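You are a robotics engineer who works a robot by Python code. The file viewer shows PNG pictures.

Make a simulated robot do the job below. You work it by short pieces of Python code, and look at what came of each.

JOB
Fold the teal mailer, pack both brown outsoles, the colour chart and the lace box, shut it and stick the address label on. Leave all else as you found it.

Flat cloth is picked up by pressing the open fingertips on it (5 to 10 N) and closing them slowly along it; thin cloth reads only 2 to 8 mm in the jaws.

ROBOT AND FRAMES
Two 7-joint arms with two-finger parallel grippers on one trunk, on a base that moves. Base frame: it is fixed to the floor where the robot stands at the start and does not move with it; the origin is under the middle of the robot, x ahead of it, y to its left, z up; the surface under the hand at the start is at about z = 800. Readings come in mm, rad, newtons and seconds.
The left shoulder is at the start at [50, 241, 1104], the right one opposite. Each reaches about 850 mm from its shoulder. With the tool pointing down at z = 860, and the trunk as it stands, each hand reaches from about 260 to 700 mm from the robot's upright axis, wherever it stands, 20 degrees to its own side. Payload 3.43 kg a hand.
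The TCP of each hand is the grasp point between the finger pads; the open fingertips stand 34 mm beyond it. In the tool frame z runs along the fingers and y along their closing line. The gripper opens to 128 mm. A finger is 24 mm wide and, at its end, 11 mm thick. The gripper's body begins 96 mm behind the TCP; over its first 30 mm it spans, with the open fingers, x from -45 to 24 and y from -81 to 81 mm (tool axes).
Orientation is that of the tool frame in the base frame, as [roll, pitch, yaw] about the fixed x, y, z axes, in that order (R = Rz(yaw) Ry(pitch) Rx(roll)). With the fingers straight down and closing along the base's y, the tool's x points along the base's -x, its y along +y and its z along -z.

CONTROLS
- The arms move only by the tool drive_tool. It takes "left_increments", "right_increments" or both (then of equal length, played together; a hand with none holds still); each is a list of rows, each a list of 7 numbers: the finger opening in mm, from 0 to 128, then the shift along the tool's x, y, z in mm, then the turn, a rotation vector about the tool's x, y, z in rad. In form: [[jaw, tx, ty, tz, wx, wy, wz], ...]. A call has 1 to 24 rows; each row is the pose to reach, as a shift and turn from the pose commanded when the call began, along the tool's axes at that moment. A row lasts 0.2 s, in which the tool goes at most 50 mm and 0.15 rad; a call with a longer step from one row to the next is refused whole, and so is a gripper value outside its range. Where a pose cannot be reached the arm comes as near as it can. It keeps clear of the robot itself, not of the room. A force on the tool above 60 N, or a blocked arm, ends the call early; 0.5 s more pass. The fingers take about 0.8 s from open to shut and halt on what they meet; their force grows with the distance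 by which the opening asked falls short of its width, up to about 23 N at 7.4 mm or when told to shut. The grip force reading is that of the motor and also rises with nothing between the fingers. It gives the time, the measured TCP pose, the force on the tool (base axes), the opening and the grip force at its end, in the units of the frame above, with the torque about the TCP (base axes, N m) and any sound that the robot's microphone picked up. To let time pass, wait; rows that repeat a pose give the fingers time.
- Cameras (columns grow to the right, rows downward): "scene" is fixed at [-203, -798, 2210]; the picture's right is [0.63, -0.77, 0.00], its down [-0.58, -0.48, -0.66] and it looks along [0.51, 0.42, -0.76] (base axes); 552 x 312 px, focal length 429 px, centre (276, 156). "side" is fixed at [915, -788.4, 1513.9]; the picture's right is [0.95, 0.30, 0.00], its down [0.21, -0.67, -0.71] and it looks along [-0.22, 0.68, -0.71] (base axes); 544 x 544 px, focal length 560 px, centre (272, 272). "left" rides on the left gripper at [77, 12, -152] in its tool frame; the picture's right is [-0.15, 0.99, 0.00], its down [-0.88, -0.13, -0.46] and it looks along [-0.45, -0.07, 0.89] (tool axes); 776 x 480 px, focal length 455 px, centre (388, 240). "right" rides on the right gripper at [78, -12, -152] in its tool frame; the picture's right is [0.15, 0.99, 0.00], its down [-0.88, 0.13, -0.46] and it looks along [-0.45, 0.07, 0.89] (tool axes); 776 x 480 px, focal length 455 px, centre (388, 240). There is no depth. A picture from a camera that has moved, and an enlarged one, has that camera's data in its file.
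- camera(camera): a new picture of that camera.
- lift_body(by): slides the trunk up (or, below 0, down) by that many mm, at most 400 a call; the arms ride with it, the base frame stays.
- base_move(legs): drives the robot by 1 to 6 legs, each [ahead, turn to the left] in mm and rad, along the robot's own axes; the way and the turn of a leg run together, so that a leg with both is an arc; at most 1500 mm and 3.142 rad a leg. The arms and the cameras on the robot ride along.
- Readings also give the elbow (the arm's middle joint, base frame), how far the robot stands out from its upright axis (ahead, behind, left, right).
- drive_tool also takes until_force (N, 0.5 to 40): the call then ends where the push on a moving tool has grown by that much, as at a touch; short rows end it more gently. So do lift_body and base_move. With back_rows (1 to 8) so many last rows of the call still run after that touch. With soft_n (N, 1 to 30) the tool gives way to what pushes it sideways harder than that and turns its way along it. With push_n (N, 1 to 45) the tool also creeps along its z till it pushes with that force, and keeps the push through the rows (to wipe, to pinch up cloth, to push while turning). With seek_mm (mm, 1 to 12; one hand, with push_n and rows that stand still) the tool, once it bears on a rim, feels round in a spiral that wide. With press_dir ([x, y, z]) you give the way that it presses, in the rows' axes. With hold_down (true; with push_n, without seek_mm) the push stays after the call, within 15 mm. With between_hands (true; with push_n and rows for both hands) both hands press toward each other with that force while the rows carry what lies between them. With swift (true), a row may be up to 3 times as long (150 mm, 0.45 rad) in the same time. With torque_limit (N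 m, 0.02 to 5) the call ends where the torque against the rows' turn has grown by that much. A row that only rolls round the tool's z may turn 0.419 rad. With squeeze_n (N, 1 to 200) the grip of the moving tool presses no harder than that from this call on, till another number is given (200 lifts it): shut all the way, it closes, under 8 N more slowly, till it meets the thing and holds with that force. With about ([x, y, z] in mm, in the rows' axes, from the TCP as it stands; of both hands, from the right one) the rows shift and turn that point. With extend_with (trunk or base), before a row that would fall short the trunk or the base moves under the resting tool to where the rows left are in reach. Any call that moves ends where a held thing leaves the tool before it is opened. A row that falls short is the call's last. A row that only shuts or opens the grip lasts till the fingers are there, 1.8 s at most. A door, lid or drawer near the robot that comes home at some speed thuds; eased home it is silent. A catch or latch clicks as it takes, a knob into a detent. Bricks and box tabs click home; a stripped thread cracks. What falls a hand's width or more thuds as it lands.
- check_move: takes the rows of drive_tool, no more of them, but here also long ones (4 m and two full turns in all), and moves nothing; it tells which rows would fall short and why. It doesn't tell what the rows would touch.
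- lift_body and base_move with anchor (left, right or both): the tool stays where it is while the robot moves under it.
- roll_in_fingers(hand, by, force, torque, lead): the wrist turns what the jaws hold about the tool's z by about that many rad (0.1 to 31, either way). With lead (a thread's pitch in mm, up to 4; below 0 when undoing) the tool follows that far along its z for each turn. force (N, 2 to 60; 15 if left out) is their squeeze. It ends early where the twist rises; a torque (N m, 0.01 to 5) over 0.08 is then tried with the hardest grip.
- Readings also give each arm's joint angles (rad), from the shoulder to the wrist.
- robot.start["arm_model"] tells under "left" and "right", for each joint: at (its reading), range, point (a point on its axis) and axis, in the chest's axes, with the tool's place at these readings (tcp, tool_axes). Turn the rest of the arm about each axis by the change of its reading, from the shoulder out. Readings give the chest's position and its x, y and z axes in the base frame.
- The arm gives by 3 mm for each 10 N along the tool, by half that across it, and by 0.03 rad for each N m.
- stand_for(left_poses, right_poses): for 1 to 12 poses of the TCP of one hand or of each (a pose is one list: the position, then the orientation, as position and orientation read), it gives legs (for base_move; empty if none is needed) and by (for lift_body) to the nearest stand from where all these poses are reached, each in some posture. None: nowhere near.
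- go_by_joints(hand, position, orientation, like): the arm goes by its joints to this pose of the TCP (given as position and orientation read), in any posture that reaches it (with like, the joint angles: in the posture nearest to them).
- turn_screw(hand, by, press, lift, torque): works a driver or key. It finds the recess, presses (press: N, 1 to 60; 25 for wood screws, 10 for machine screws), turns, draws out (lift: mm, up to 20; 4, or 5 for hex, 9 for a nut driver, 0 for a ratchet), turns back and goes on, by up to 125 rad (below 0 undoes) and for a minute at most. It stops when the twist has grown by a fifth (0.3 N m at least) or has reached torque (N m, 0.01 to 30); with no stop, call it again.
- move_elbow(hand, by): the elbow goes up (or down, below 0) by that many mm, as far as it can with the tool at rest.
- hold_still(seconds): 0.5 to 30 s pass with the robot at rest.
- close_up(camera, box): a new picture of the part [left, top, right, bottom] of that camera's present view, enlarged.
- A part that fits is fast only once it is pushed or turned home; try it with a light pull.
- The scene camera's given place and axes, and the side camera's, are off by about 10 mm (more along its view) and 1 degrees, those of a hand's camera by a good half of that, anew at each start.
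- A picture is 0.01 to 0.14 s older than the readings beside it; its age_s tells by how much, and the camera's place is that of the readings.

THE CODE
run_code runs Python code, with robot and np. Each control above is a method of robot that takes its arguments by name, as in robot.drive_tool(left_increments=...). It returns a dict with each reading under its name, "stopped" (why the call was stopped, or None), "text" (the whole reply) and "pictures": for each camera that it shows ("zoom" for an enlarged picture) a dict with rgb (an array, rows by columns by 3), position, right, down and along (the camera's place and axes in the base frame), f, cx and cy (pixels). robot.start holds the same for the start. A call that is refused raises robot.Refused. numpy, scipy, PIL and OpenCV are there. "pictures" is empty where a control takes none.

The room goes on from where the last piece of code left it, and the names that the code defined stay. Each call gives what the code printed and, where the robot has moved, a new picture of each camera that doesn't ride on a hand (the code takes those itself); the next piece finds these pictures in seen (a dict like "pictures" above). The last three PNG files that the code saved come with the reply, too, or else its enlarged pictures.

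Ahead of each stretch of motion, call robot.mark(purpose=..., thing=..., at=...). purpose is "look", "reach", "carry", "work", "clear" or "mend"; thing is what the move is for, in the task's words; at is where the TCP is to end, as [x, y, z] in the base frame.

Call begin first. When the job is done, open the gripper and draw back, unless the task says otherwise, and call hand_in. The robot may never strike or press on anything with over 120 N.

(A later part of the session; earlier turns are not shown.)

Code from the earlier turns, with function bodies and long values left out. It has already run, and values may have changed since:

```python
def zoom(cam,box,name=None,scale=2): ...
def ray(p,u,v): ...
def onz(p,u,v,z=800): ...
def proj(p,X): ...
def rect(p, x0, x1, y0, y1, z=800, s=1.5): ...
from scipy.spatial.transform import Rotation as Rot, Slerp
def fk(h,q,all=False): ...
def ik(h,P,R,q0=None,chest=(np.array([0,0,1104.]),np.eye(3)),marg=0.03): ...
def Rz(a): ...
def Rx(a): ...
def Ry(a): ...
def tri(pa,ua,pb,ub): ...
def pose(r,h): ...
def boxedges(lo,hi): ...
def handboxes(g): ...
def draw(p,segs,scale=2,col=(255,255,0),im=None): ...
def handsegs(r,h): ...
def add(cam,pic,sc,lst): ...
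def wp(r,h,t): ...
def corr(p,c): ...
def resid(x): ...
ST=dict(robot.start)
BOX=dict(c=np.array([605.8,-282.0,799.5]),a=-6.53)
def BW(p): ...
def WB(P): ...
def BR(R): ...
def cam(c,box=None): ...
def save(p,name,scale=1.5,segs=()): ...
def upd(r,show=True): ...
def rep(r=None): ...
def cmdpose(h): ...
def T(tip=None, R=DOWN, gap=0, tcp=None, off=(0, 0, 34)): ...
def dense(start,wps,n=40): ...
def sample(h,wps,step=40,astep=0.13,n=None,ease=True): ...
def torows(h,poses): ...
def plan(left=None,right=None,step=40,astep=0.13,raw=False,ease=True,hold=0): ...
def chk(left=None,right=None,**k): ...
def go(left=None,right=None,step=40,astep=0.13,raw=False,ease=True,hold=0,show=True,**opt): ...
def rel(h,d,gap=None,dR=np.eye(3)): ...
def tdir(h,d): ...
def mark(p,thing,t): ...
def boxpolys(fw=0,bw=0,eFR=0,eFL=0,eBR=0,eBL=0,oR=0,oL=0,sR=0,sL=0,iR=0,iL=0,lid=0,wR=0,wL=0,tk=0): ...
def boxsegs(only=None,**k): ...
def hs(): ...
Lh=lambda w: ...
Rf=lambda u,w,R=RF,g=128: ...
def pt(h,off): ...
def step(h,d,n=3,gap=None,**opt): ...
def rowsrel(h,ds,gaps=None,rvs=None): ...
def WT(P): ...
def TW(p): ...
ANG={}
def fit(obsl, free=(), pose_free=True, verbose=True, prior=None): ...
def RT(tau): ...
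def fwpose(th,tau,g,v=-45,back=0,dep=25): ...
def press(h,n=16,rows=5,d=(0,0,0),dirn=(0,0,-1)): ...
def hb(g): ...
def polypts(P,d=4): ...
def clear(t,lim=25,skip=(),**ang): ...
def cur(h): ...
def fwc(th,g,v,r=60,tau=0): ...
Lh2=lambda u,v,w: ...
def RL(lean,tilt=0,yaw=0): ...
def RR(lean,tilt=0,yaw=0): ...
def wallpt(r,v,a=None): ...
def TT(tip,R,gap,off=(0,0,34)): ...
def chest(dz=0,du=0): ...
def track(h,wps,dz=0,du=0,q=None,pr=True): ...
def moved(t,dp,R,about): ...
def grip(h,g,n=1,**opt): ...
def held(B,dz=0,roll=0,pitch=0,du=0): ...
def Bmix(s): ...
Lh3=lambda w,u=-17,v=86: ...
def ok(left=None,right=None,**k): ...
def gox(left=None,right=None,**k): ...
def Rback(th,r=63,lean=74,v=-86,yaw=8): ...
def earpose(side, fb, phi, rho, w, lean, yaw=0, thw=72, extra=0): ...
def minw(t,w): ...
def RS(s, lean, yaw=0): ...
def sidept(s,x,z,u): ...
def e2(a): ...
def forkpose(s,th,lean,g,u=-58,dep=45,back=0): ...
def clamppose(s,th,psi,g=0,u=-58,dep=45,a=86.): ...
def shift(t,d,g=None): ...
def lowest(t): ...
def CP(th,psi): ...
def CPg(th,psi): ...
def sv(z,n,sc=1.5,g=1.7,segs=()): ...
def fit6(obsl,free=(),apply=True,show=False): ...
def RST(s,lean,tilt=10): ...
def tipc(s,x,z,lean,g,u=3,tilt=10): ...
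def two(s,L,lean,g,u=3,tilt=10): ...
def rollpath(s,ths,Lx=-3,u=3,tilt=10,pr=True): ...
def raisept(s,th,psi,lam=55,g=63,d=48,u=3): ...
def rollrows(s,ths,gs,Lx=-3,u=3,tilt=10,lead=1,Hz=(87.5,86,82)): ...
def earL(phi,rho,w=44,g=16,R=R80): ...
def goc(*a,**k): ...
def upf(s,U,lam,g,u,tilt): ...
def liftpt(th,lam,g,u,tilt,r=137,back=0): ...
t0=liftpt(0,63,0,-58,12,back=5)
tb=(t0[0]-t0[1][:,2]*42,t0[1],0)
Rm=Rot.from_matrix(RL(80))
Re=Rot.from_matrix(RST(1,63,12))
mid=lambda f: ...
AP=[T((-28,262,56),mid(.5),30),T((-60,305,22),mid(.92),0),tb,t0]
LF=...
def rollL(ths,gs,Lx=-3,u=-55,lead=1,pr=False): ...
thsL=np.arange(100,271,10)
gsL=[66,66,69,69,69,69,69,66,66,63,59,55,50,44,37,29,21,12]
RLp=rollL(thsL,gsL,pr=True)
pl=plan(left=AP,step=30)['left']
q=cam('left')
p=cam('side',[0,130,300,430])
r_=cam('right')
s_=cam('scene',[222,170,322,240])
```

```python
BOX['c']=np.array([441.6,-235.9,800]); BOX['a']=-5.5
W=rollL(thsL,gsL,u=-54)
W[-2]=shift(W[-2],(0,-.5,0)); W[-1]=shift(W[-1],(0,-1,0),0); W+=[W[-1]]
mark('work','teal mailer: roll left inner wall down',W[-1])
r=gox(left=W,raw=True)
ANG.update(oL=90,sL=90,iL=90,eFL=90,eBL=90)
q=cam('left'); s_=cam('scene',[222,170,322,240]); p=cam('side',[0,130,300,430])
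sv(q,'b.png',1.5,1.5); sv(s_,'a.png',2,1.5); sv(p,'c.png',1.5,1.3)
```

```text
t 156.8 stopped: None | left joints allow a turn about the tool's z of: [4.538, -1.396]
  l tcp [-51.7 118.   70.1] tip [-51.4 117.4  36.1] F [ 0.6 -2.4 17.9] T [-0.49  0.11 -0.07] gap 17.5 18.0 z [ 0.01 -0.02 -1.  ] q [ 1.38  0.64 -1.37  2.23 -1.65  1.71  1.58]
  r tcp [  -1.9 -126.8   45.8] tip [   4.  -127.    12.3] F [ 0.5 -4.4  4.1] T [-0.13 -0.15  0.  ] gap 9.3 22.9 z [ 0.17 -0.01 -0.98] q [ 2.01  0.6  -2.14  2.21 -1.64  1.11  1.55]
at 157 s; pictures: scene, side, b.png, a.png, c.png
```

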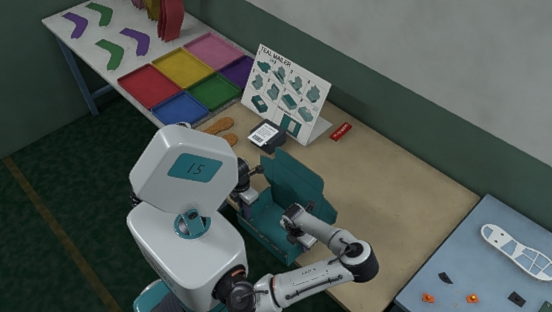

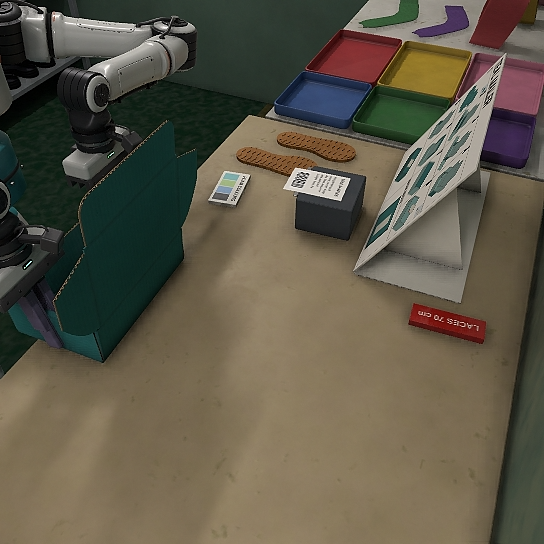

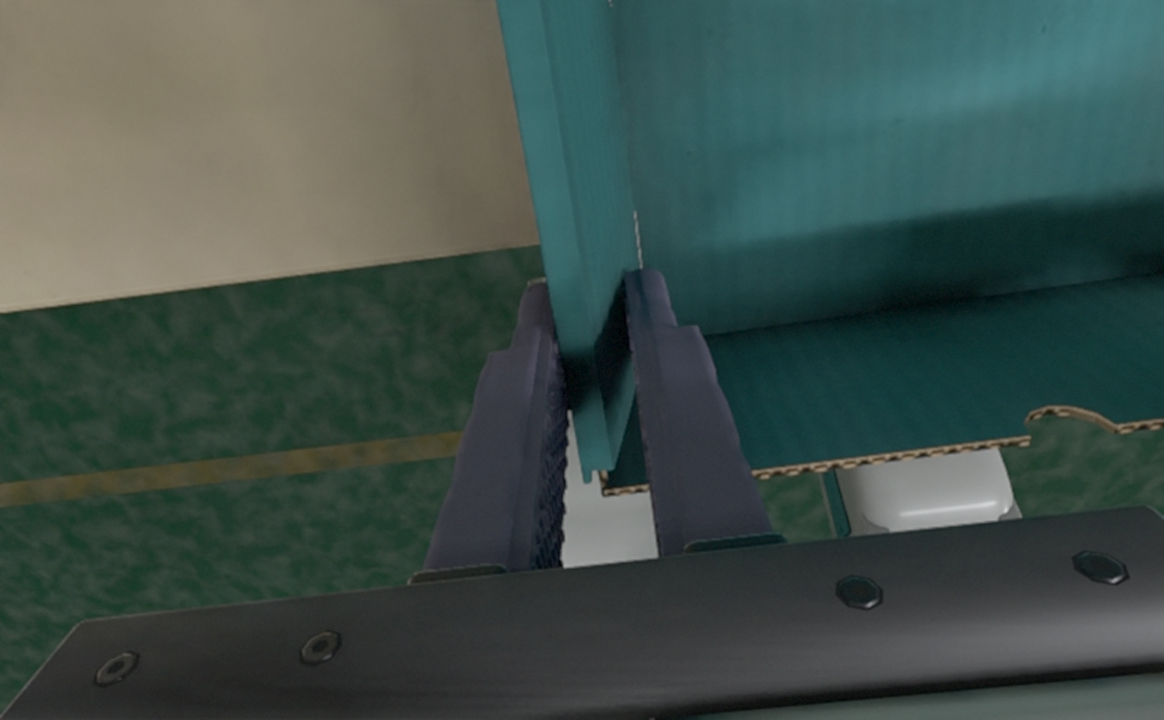

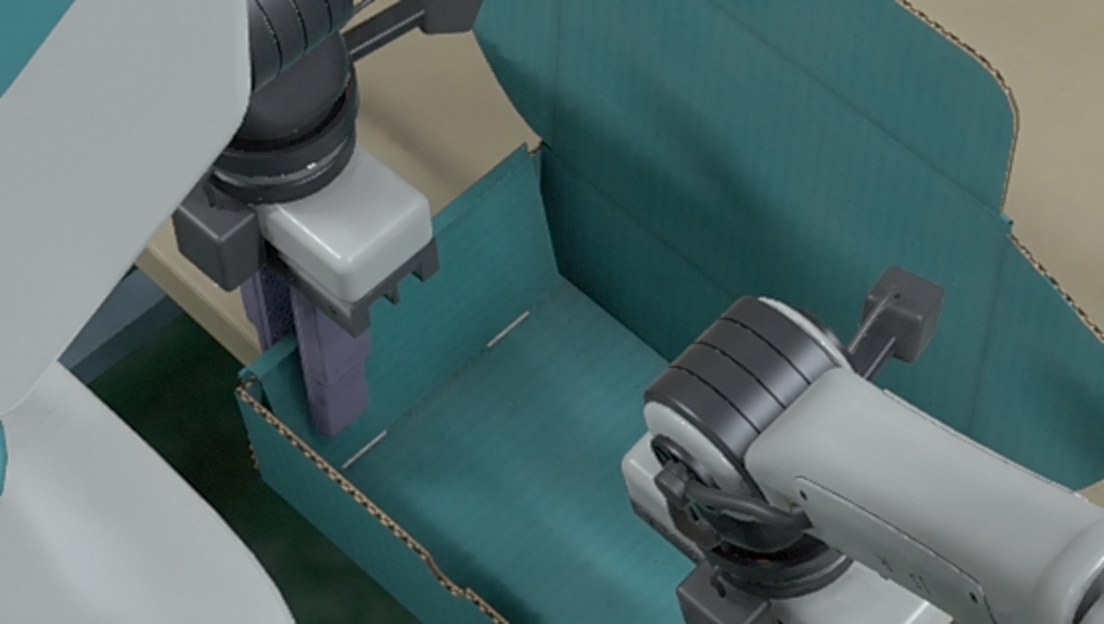

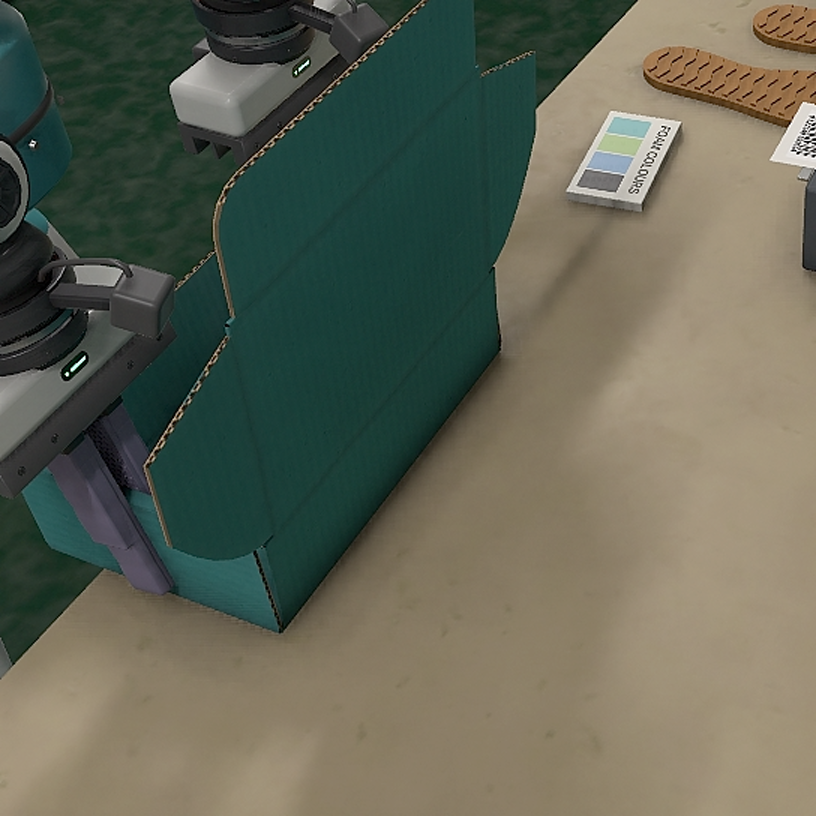

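```python
mark('work','teal mailer: press left inner wall out',rel('left',(0,0,7)))
rows=[[0]+tdir('left',(0,1.0*z/7,z))+[0,0,0] for z in (3.5,7,7,7)]
r=upd(robot.drive_tool(left_increments=rows))
q=cam('left',[300,0,500,240]); s_=cam('scene',[240,175,290,220])
sv(q,'b.png',1.5,1.5); sv(s_,'a.png',2,1.5)
```

```text
t 157.8 stopped: None | left joints allow a turn about the tool's z of: [4.538, -1.396]
  l tcp [-52.9 122.2  72.2] tip [-52.6 121.7  38.2] F [ 0.5 -0.9  1.4] T [-0.47 -0.2   0.1 ] gap 17.1 16.4 z [ 0.01 -0.01 -1.  ] q [ 1.38  0.65 -1.37  2.24 -1.64  1.72  1.58]
  r tcp [  -2.7 -123.3   46.9] tip [   3.  -123.2   13.4] F [-1.7  1.9  1.8] T [ 0.09 -0.08  0.14] gap 9.3 23.1 z [ 0.17  0.   -0.99] q [ 2.01  0.6  -2.14  2.21 -1.63  1.1   1.55]
at 158 s; pictures: scene, side, b.png, a.png
```

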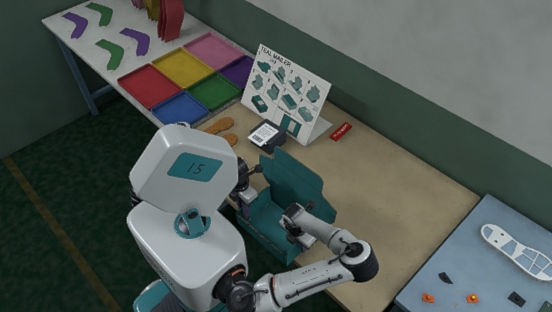

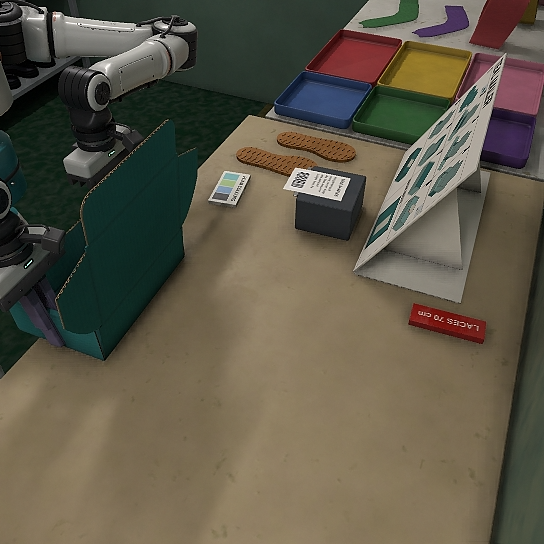

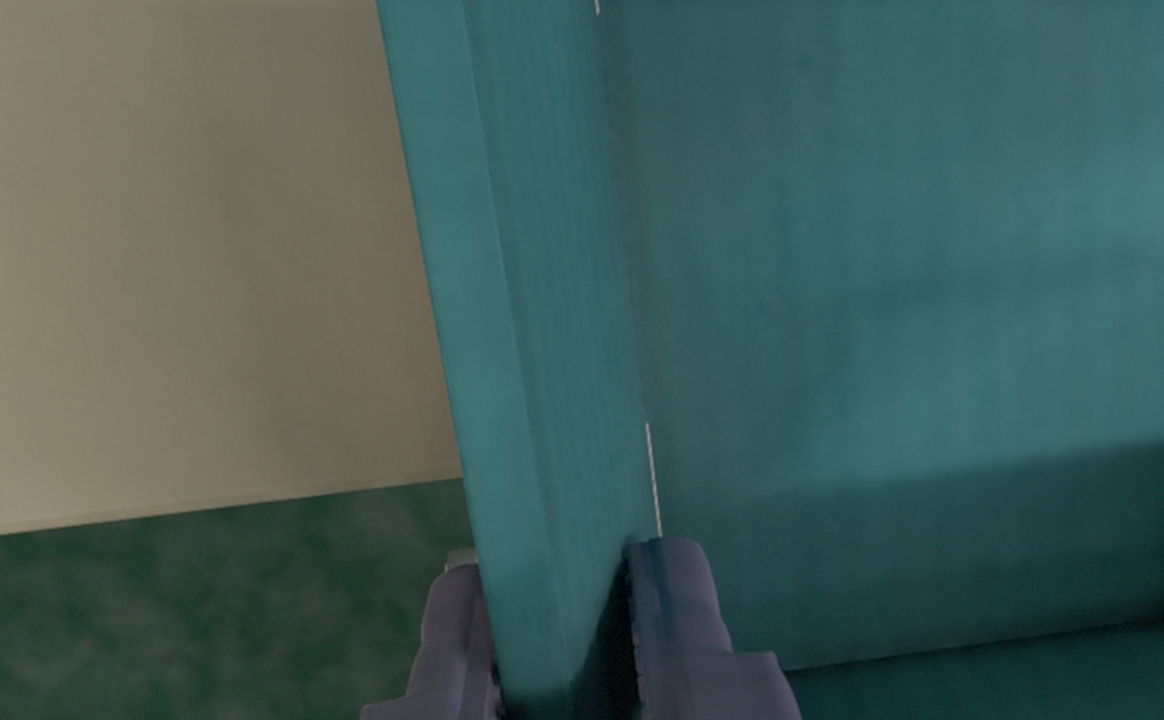

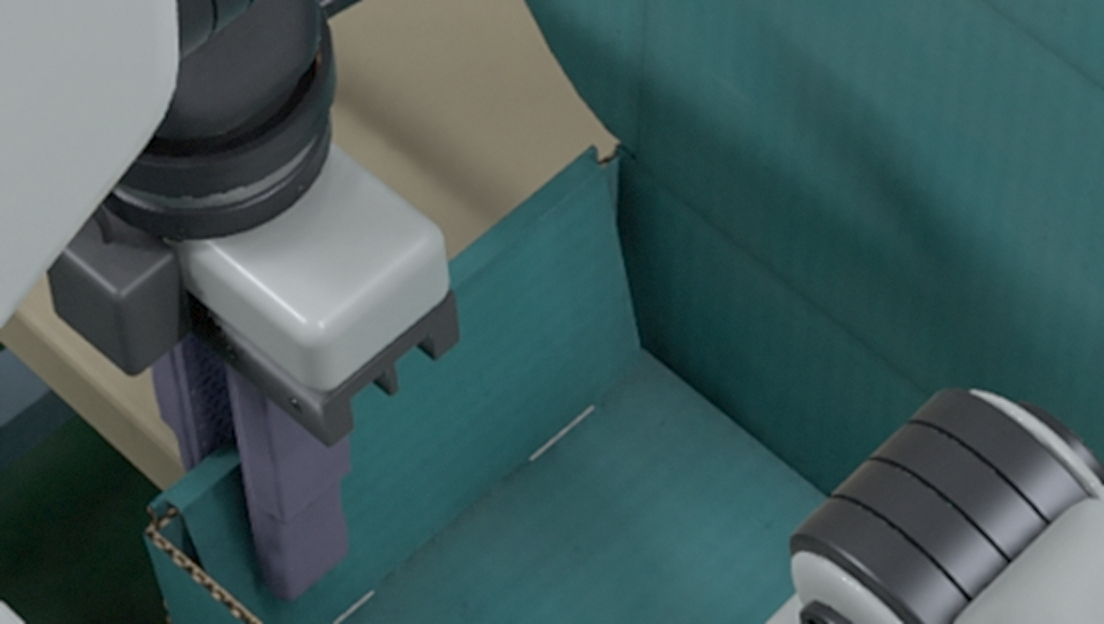

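```python
Rv=RST(1,0,0)
W=[T((-52,120,38),Rv,32),T((-52,117,36),Rv,32),T((-52,116,22),Rv,32),T((-52,116,10.5),Rv,32),T((-52,117,10.5),Rv,0),T((-52,121,10.5),Rv,0),T((-52,122.5,10.5),Rv,0),T((-52,122.5,10.5),Rv,0)]
mark('work','teal mailer: press left inner wall out',W[-1])
r=gox(left=W,raw=True,squeeze_n=200)
q=cam('left',[300,0,500,240]); s_=cam('scene',[240,175,290,220])
sv(q,'b.png',1.5,1.5); sv(s_,'a.png',2,1.5)
```

```text
t 159.6 stopped: None | left joints allow a turn about the tool's z of: [4.538, -1.396]
  l tcp [-52.  122.7  43.7] tip [-52.5 122.9   9.7] F [-0.4  0.4  3.5] T [-0.29  0.16  0.16] gap 8.7 23.0 z [-0.01  0.01 -1.  ] q [ 1.34  0.64 -1.42  2.2  -1.7   1.7   1.55]
  r tcp [  -1.9 -127.8   47.5] tip [   3.9 -127.9   14. ] F [-0.2 -3.7  2.1] T [-0.07 -0.02  0.01] gap 9.3 22.7 z [ 0.17 -0.   -0.99] q [ 2.01  0.6  -2.14  2.2  -1.63  1.11  1.55]
at 160 s; pictures: scene, side, b.png, a.png
```

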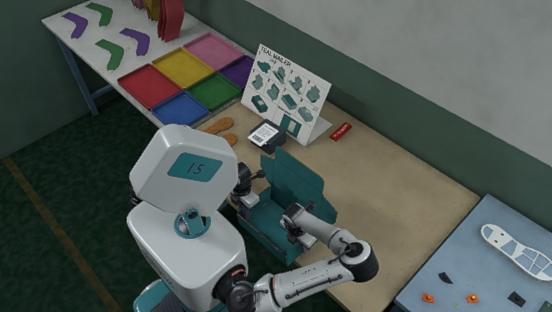

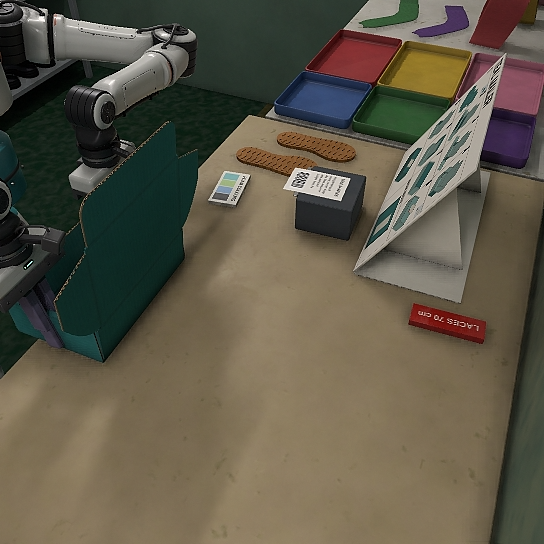

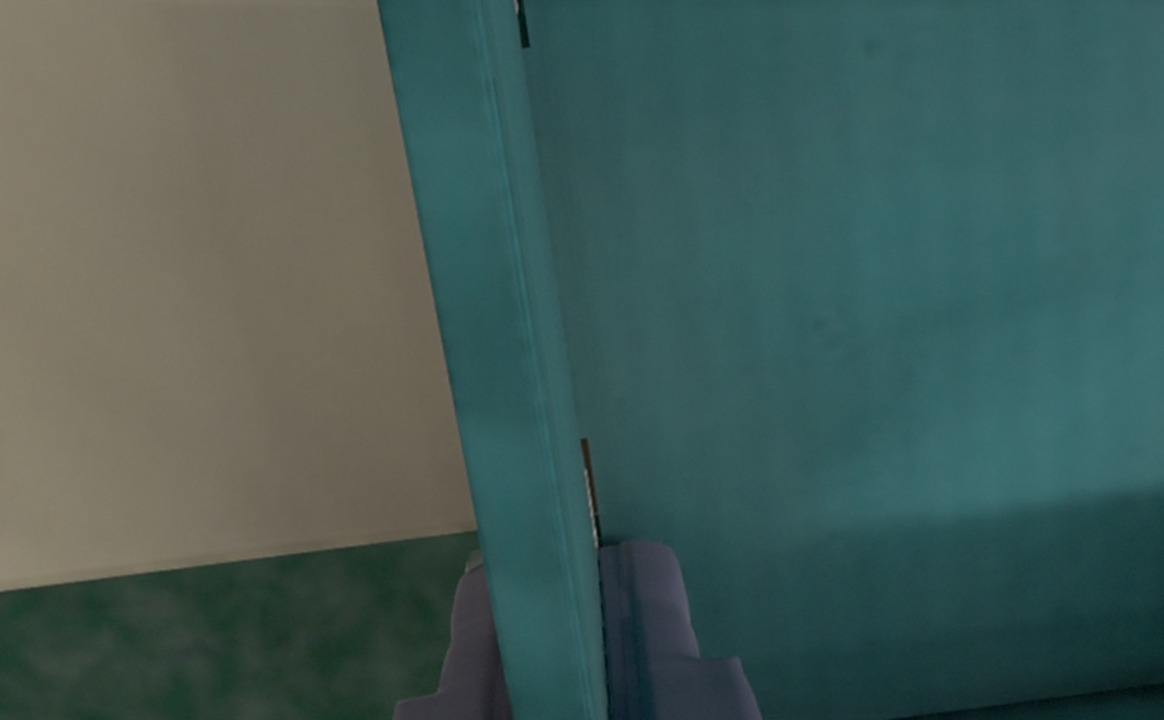

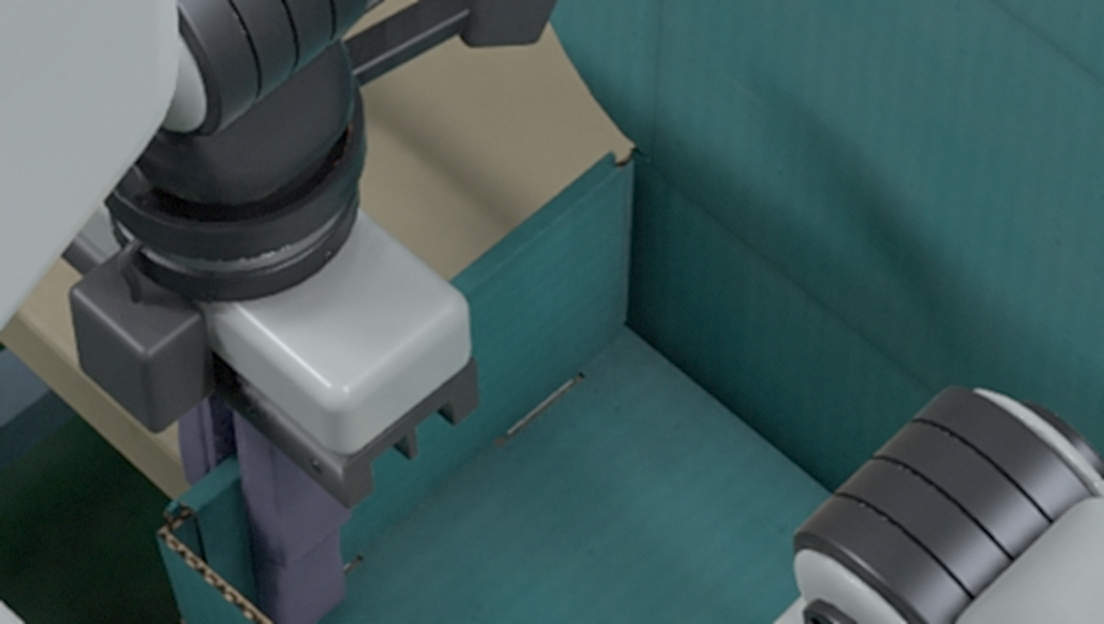

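```python
print([ (j['range']) for j in robot.start['arm_model']['left']['joints']] if 'joints' in robot.start['arm_model']['left'] else robot.start['arm_model']['left'])
l=pt('left',(0,0,34)); r=pt('right',(0,0,34)); BOX['c']=BW((0,(l[1]+r[1])/2,0)); rep()
def lidR(beta): return Ry(beta)   # lid frame: -x along the lid from its hinge, +z outward normal; beta above closed
def wingpose(s,phi,beta,gam=10,a=105,b=22,g=0,hu=84,hw=79,back=0):
    L=Ry(beta); H=np.array([hu,0,hw]); Wg=Rx(-s*phi)
    R0=Ry(-90)@(RL(gam) if s>0 else RR(gam))     # hand in lid frame, wing flat
    tip=np.array([-a,s*117.3,0])+Wg@np.array([0,s*b,0]); R=L@Wg@R0
    return T(H+L@tip-R[:,2]*back,R,g)
for gam in (0,15):
  for sh,dz in((80,0),(80,100),(120,100),(150,100)):
    print('gam',gam,'shift',sh,'dz',dz)
    for h,s in(('left',1),('right',-1)):
        seq=[wingpose(s,ph,be,gam) for ph,be in((0,95),(45,90),(95,80),(95,50),(92,35),(92,20))]
        q=np.array(ST[h+'_joint angles']); ch=chest(dz,-sh); o=[]
        for w in seq:
            q,e=ik(h,w[0],w[1],q,ch); o.append('%.0f(%.2f,%.2f)'%(e,q[3],q[5]))
        print('  ',h,o)
```

```text
{'at': [1.79664, 0.60074, -1.43536, 1.49837, -1.39766, 1.84359, -2.20662], 'range': [[-1.15192, 2.96706], [-0.40143, 2.56563], [-2.56563, 2.56563], [0.03491, 2.51327], [-2.86234, 2.86234], [-2.00713, 2.00713], [-3.00197, 3.00197]], 'point': [[50.0, 176.7, 0.0], [50.0, 241.1, 0.0], [124.8, 293.7, 17.2], [309.6, 400.0, 62.4], [379.8, 338.1, 91.6], [496.6, 180.2, 146.6], [496.6, 180.2, 91.6]], 'axis': [[0.0, -1.0, 0.0], [-0.2239, 0.0, 0.9746], [-0.804, -0.5652, -0.1847], [0.2962, -0.1113, -0.9486], [-0.5724, 0.7744, -0.2696], [0.8042, 0.5944, -0.0003], [0.0002, 0.0003, 1.0]], 'slides': [False, False, False, False, False, False, False], 'tcp': [496.5, 180.1, -89.4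], 'tool_axes': [[-1.0, -0.0006, 0.0002], [-0.0006, 1.0, -0.0003], [-0.0002, -0.0003, -1.0]]}
t 159.6 stopped: None | left joints allow a turn about the tool's z of: [4.538, -1.396]
  l tcp [-52.  125.2  43.7] tip [-52.5 125.4   9.7] F [-0.4  0.4  3.5] T [-0.29  0.16  0.16] gap 8.7 23.0 z [-0.01  0.01 -1.  ] q [ 1.34  0.64 -1.42  2.2  -1.7   1.7   1.55]
  r tcp [  -1.9 -125.3   47.5] tip [   3.9 -125.4   14. ] F [-0.2 -3.7  2.1] T [-0.07 -0.02  0.01] gap 9.3 22.7 z [ 0.17 -0.   -0.99] q [ 2.01  0.6  -2.14  2.2  -1.63  1.11  1.55]
gam 0 shift 80 dz 0
   left ['0(0.96,1.97)', '0(1.26,1.93)', '0(1.60,1.87)', '0(2.33,1.83)', '8(2.48,1.98)', '7(2.48,1.98)']
   right ['0(0.97,1.79)', '0(1.28,1.65)', '0(1.62,1.45)', '0(2.36,1.39)', '18(2.48,1.95)', '18(2.48,1.97)']
gam 0 shift 80 dz 100
   left ['0(1.09,1.80)', '0(1.37,1.77)', '0(1.70,1.75)', '0(2.32,1.74)', '0(2.41,1.72)', '11(2.27,1.95)']
   right ['0(1.11,1.59)', '0(1.39,1.46)', '0(1.72,1.28)', '0(2.36,1.40)', '0(2.45,1.62)', '22(2.31,1.93)']
gam 0 shift 120 dz 100
   left ['0(0.76,1.78)', '0(1.14,1.75)', '0(1.51,1.71)', '0(2.19,1.65)', '0(2.30,1.59)', '13(2.19,1.79)']
   right ['0(0.78,1.63)', '0(1.16,1.49)', '0(1.54,1.24)', '0(2.23,1.29)', '0(2.34,1.50)', '23(2.23,1.78)']
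gam 0 shift 150 dz 100
   left ['0(0.24,1.75)', '0(0.92,1.73)', '0(1.36,1.72)', '0(2.09,1.58)', '0(2.21,1.51)', '14(2.12,1.69)']
   right ['0(0.32,1.69)', '0(0.94,1.52)', '0(1.38,1.16)', '0(2.12,1.18)', '0(2.25,1.41)', '24(2.15,1.67)']
gam 15 shift 80 dz 0
   left ['0(1.06,1.88)', '0(1.58,1.77)', '0(1.89,1.91)', '0(2.47,1.97)', '12(2.48,1.98)', '25(2.41,1.98)']
   right ['0(1.05,1.69)', '0(1.58,1.45)', '0(1.92,1.41)', '7(2.48,1.76)', '24(2.48,1.98)', '33(2.46,1.98)']
gam 15 shift 80 dz 100
   left ['0(1.17,1.70)', '0(1.68,1.61)', '0(1.97,1.82)', '0(2.39,1.78)', '2(2.33,1.92)', '50(2.17,1.98)']
   right ['0(1.17,1.46)', '0(1.68,1.22)', '0(2.00,1.30)', '0(2.44,1.66)', '13(2.37,1.91)', '57(2.20,1.98)']
gam 15 shift 120 dz 100
   left ['0(0.87,1.70)', '0(1.48,1.59)', '0(1.81,1.76)', '0(2.28,1.66)', '5(2.25,1.77)', '40(2.05,1.98)']
   right ['0(0.86,1.54)', '0(1.48,1.26)', '0(1.84,1.26)', '0(2.32,1.54)', '15(2.28,1.75)', '49(2.09,1.98)']
gam 15 shift 150 dz 100
   left ['0(0.52,1.70)', '0(1.32,1.56)', '0(1.68,1.70)', '0(2.19,1.59)', '6(2.17,1.66)', '39(1.97,1.95)']
   right ['0(0.50,1.62)', '0(1.32,1.29)', '0(1.71,1.24)', '0(2.23,1.46)', '16(2.20,1.64)', '49(2.01,1.94)']
at 160 s; pictures: none, as the robot has not moved
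```

```python
d=np.array([105.,0,0])
cl=cmdpose('left'); cr=cmdpose('right'); L0=(cl[0],cl[1],0); R0=(cr[0],cr[1],0)
WL=[shift(L0,(10,0,2.5)),shift(L0,(95,0,2.5)),shift(L0,(105,0,0.5))]; WR=[shift(R0,(10,1,2.5)),shift(R0,(95,1,2.5)),shift(R0,(105,1,0))]
mark('carry','teal mailer: back onto the table',WL[-1])
goc(left=WL,right=WR,step=26)
BOX['c']=BW(d)
mark('work','teal mailer: press left tabs into slots',rel('left',(0,0,-7)))
rows=[[0]+tdir('left',(0,0,-z))+[0,0,0] for z in (0,2.5,5,7,7)]
r=upd(robot.drive_tool(left_increments=rows,squeeze_n=13))
q=cam('left',[300,0,500,240]); s_=cam('scene',[250,160,300,205])
sv(q,'b.png',1.5,1.5); sv(s_,'a.png',2,1.5)
```

```text
t 161.0 stopped: None | left joints allow a turn about the tool's z of: [4.189, -1.745] / right joints allow a turn about the tool's z of: [1.92, -4.189]
  l tcp [ 53.3 128.2  44.4] tip [ 52.9 128.5  10.4] F [0.5 2.7 1.2] T [-0.29  0.28  0.13] gap 8.7 23.1 z [-0.01  0.01 -1.  ] q [ 1.37  0.56 -1.4   1.81 -1.71  1.68  1.24]
  r tcp [ 103.8 -122.    47.2] tip [ 109.5 -122.1   13.7] F [-1.9 -3.3  2.1] T [-0.04 -0.06  0.05] gap 9.3 23.5 z [ 0.17 -0.   -0.99] q [ 1.93  0.51 -2.1   1.79 -1.5   1.11  1.21]
t 162.1 stopped: None | left joints allow a turn about the tool's z of: [4.189, -1.745]
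  l tcp [-51.6 128.2  44.3] tip [-51.9 128.5  10.3] F [-2.7  8.6 16.1] T [-0.3   0.23  0.16] gap 8.9 14.7 z [-0.01  0.01 -1.  ] q [ 1.37  0.56 -1.4   1.81 -1.71  1.68  1.23]
  r tcp [  -1.2 -121.9   47.2] tip [   4.5 -122.    13.7] F [-1.3 -3.1  0.4] T [-0.04 -0.24  0.05] gap 9.3 23.0 z [ 0.17 -0.   -0.99] q [ 1.93  0.51 -2.1   1.79 -1.5   1.11  1.2 ]
at 162 s; pictures: scene, side, b.png, a.png
```

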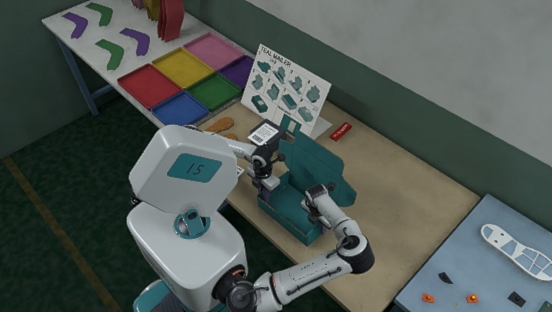

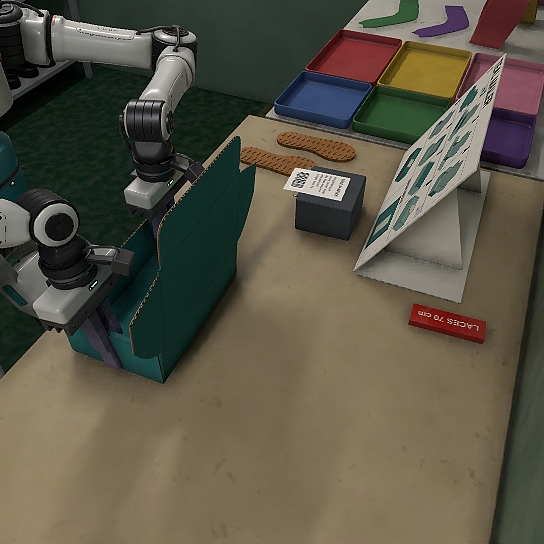

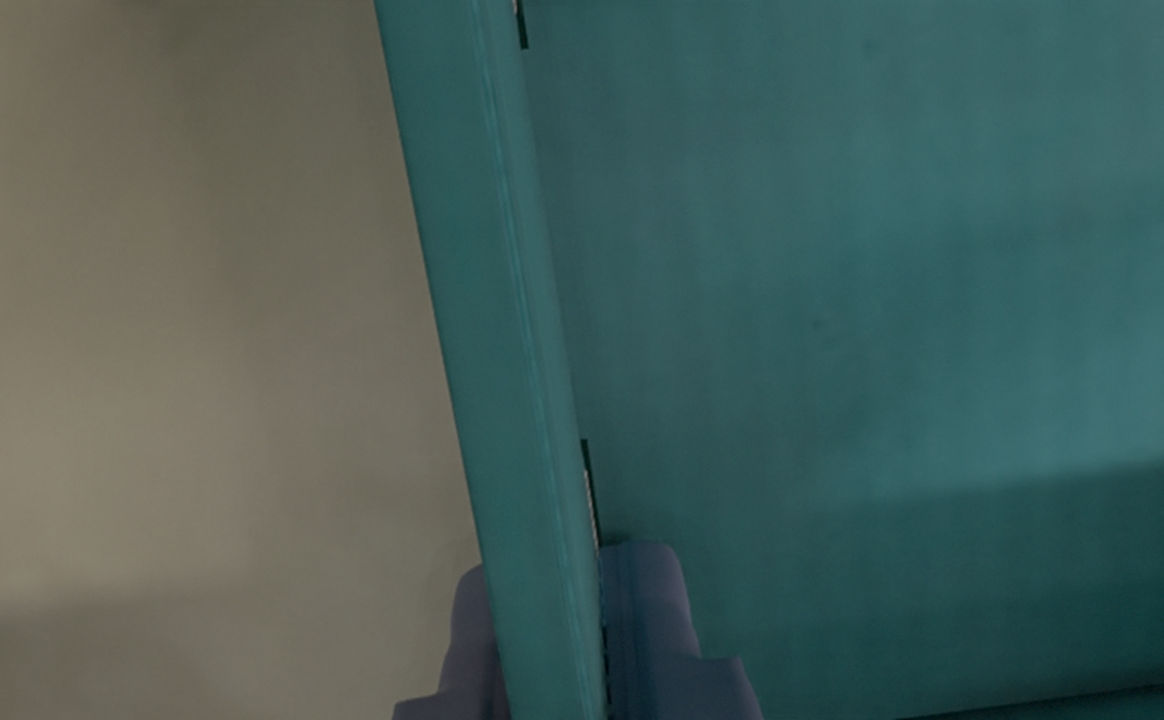

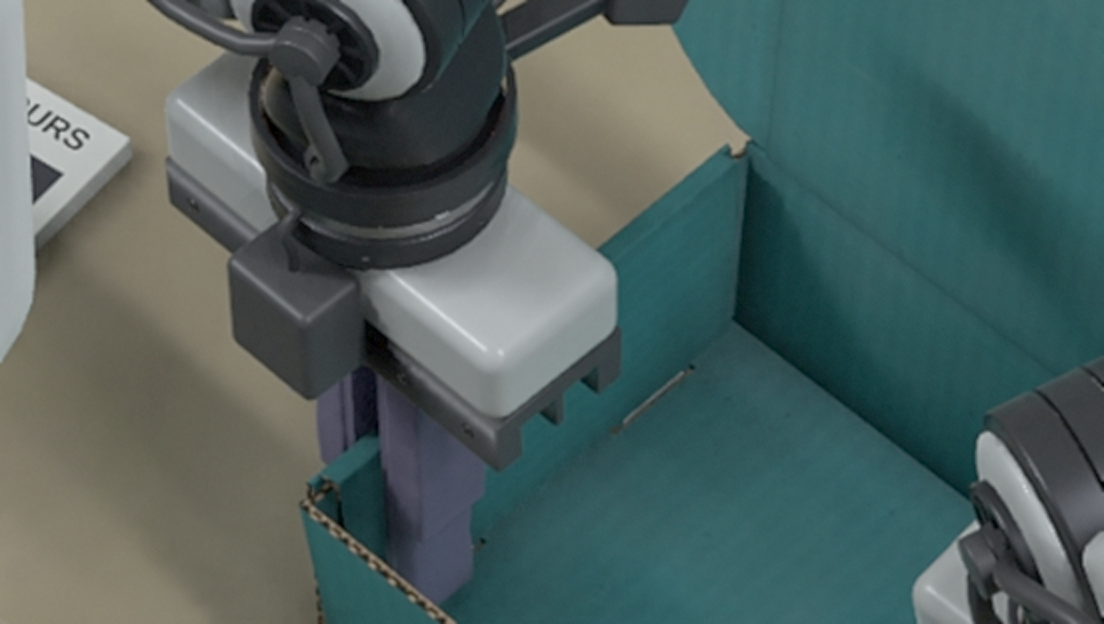

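```python
l=pt('left',(0,0,34)); r=pt('right',(0,0,34)); BOX['c']=BW((0,(l[1]+r[1])/2,0))
ANG.update(fw=86,bw=86)
edge=(0,10,34)
W=[T((4.5,-125,20),RST(-1,0,10),26),T((4,-125,62),RST(-1,0,10),26),T((3,-121,100),RST(-1,6,10),22),T((2,-30,114),RST(-1,32,10),0),T((0,90,104),RST(-1,54,10),0),T((0,123,89),RST(-1,58,10),0,off=edge)]
pl=plan(right=W,step=40)['right']
c0=cmdpose('right'); pl=[(c0[0],c0[1],26)]+[(t[0],t[1],26) for t in pl[:3]]+pl[3:]
for t in pl: print(WB(t[0]+34*t[1][:,2]).round(0),round(t[2]),clear(t,10))
mark('reach','teal mailer: top of left wall',W[-1])
goc(right=pl,raw=True)
q=cam('left'); s_=cam('scene',[250,160,300,205])
sv(q,'b.png',1.5,1.5); sv(s_,'a.png',2,1.5)
print(pt('right',edge))
```

```text
[   5. -125.   14.] 26 [(6.9, 'iR', 'f2'), (7.0, 'iR', 'r2'), (10.0, 'base', 'f2')]
[   4. -125.   28.] 26 [(6.8, 'iR', 'f2'), (6.8, 'iR', 'r2')]
[   4. -124.   67.] 26 [(7.1, 'iR', 'f2')]
[   3. -117.  100.] 26 []
[  3. -92. 104.] 15 []
[  2. -66. 108.] 9 []
[  2. -41. 112.] 3 []
[  2.  -8. 112.] 0 []
[  1.  32. 108.] 0 []
[  0.  71. 105.] 0 []
[ -0. 111. 100.] 0 []
[ -0. 128.  97.] 0 [(7.0, 'oL', 'f1'), (8.6, 'iL', 'f1')]
t 165.4 stopped: None | right joints allow a turn about the tool's z of: [4.014, -4.189]
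  l tcp [-50.3 123.8  42.9] tip [-50.4 124.    8.9] F [-1.6  5.  13.4] T [-0.28 -0.08 -0.1 ] gap 8.9 14.1 z [-0.    0.01 -1.  ] q [ 1.37  0.56 -1.4   1.82 -1.72  1.68  1.23]
  r tcp [ -3.6  99.3 116.5] tip [  2.3 127.9  99.1] F [ 2.4 -2.6  0.9] T [0.11 0.13 0.21] gap 0.2 18.2 z [ 0.18  0.84 -0.51] q [ 1.58  0.52 -1.79  1.76 -1.29  0.35  1.1 ]
[  2.32 122.66  90.52]
at 165 s; pictures: scene, side, b.png, a.png
```

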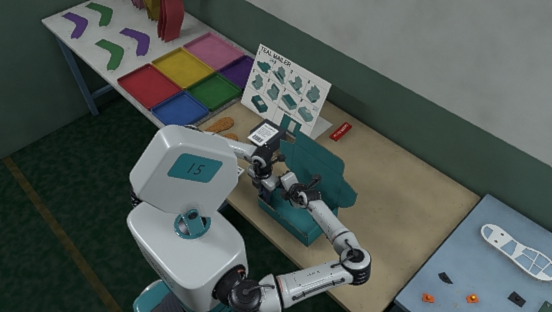

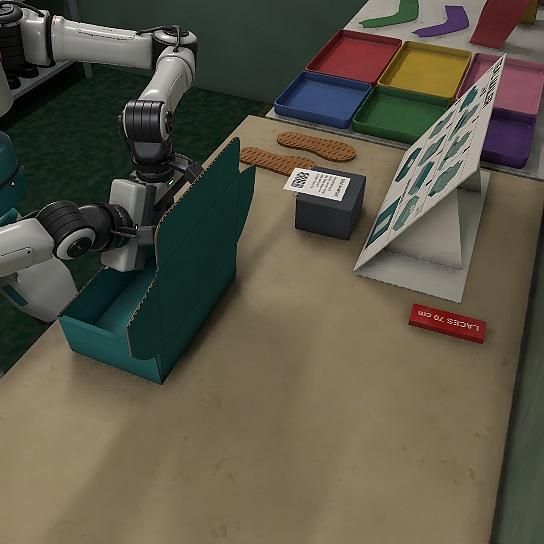

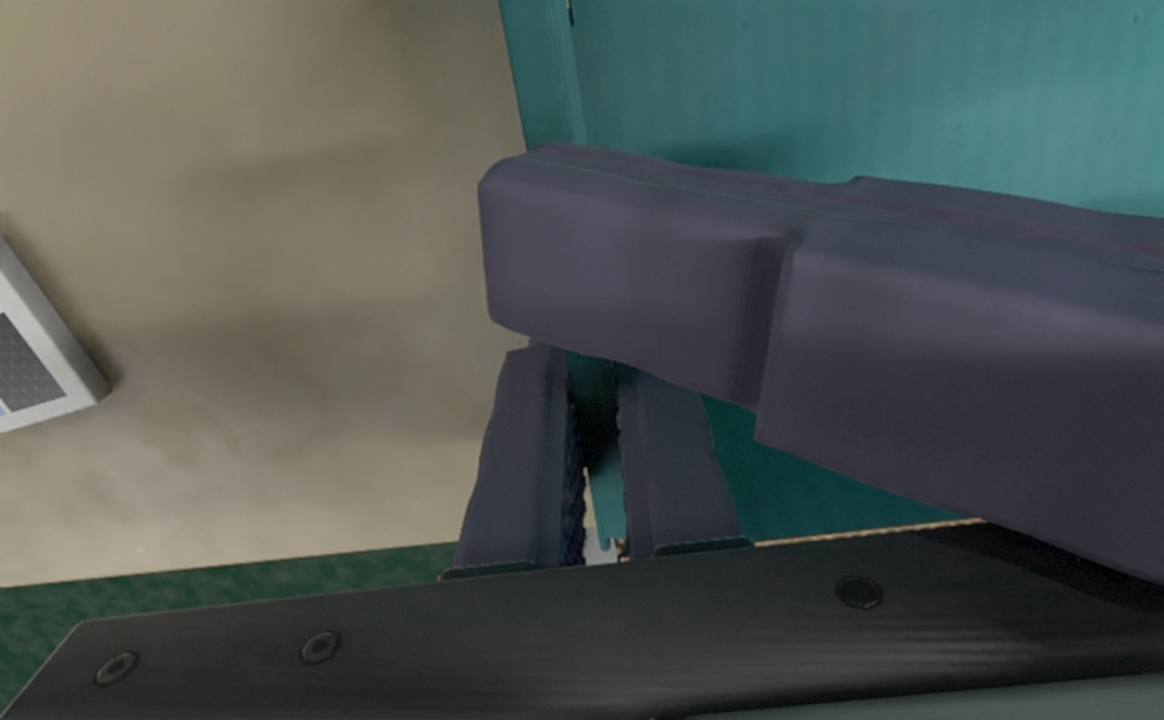

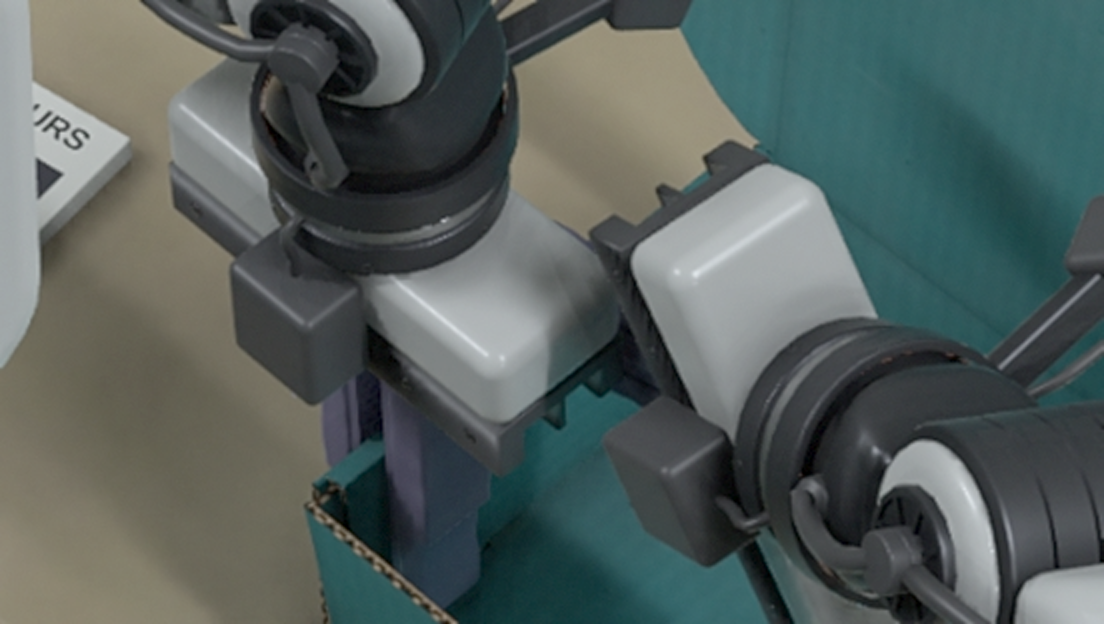

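```python
upd(robot.camera(camera='left'))
r_=cam('right'); p=cam('side',[80,140,240,300])
sv(r_,'b.png',1.5,1.5); sv(p,'a.png',2,1.5)
def handdist(tl,tr):
    out=[]
    for kl,(lo,hi) in hb(tl[2]).items():
        G=np.array(np.meshgrid(*[np.linspace(a,b,max(3,int((b-a)/5))) for a,b in zip(lo,hi)])).reshape(3,-1).T
        X=(G@tl[1].T+tl[0]-tr[0])@tr[1]
        for kr,(l2,h2) in hb(tr[2]).items():
            d=np.maximum(np.array(l2)-X,X-np.array(h2)); s=np.linalg.norm(np.maximum(d,0),axis=1)+np.minimum(d.max(1),0)
            out.append((round(float(s.min()),1),kl,kr))
    return sorted(out)[:4]
print(handdist(cur('left'),cur('right')))
```

```text
t None stopped: None | taken
  l tcp [-50.3 123.8  42.9] tip [-50.4 124.    8.9] F [-1.6  5.  13.4] T [-0.28 -0.08 -0.1 ] gap 8.9 14.1 z [-0.    0.01 -1.  ] q [ 1.37  0.56 -1.4   1.82 -1.72  1.68  1.23]
  r tcp [ -3.6  99.3 116.5] tip [  2.3 127.9  99.1] F [ 2.4 -2.6  0.9] T [0.11 0.13 0.21] gap 0.2 18.2 z [ 0.18  0.84 -0.51] q [ 1.58  0.52 -1.79  1.76 -1.29  0.35  1.1 ]
[(-1.7, 'body', 'r2'), (-0.5, 'body', 'r1'), (15.1, 'r1', 'r2'), (15.5, 'body', 'f2')]
at 165 s; pictures: b.png, a.png
```

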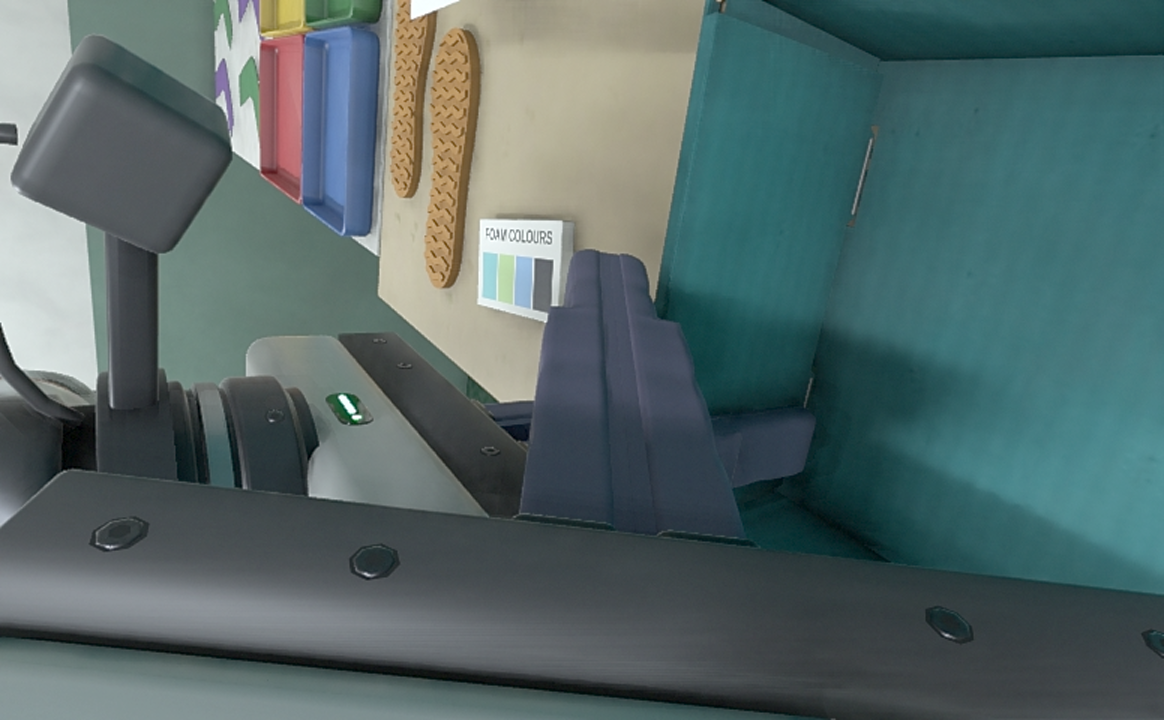

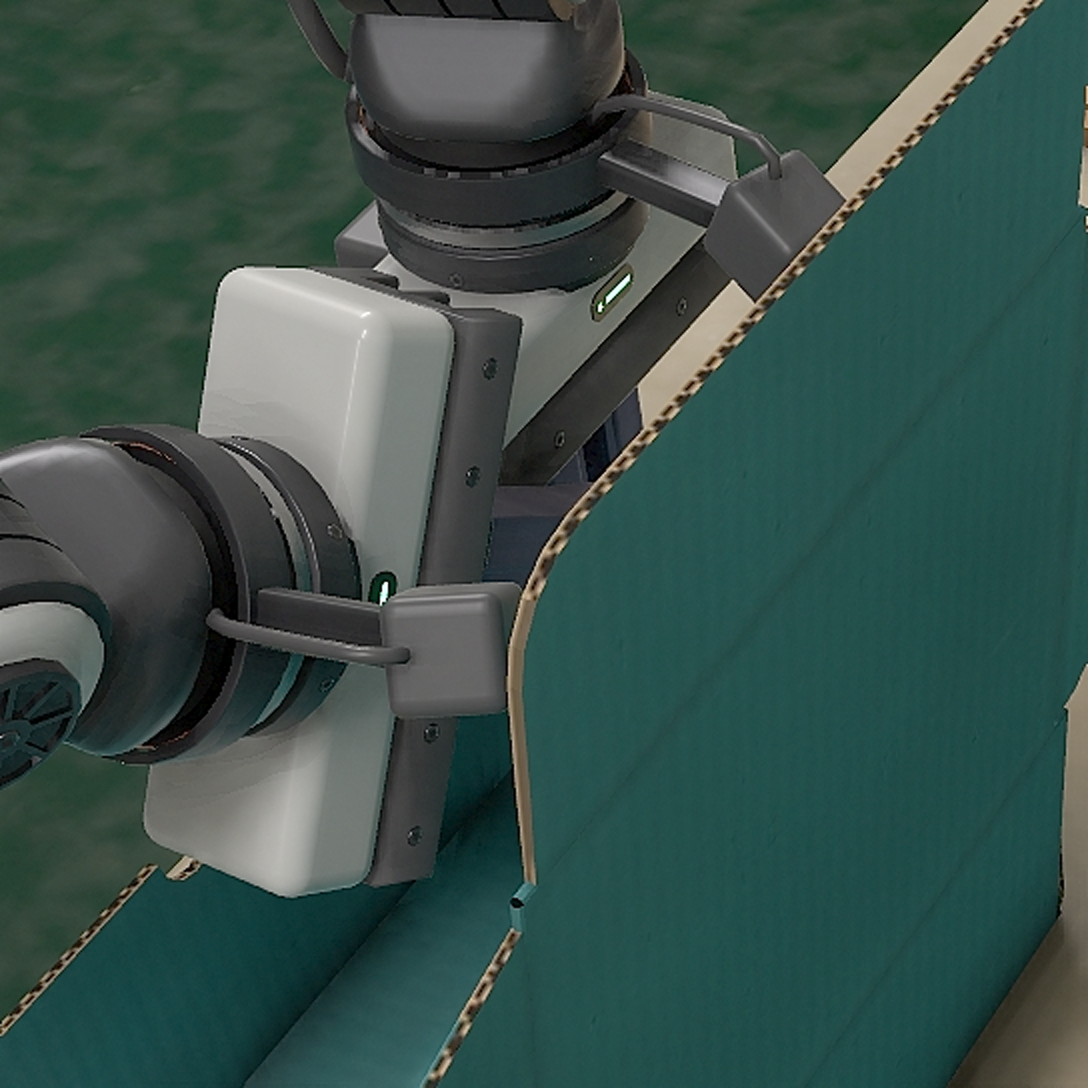

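```python
mark('work','teal mailer: press left wall top down',rel('right',(10,0,-12)))
rows=[[0]+tdir('right',d)+[0,0,0] for d in ((8,-.5,-2),(10,-.5,-7),(10,-.5,-11),(10,-.5,-12),(10,-.5,-12),(10,-.5,-12),(10,-.5,-12),(10,-.5,-12))]
r=upd(robot.drive_tool(right_increments=rows,push_n=36,press_dir=tdir('right',(0,0,-1)),hold_down=True))
print(pt('right',edge),handdist(cur('left'),cur('right')))
r_=cam('right',[400,0,640,320]); sv(r_,'b.png',1.5,1.5)
```

```text
t 167.2 stopped: None | right joints allow a turn about the tool's z of: [4.189, -4.014]
  l tcp [-50.3 124.   42.7] tip [-50.4 124.2   8.7] F [3.7 4.9 9.6] T [-0.41  0.12 -0.01] gap 8.9 14.2 z [-0.  0. -1.] q [ 1.37  0.56 -1.4   1.81 -1.72  1.67  1.23]
  r tcp [  2.  100.8 102. ] tip [  8.1 130.1  85.8] F [-9.4 -7.9 34.1] T [0.67 0.39 0.28] gap 0.2 18.0 z [ 0.18  0.86 -0.48] q [ 1.47  0.52 -1.73  1.71 -1.24  0.34  0.97]
[  8.12 125.27  77.08] [(3.0, 'body', 'r2'), (13.0, 'body', 'r1'), (15.9, 'body', 'body'), (20.1, 'r1', 'r2')]
at 167 s; pictures: scene, side, b.png
```

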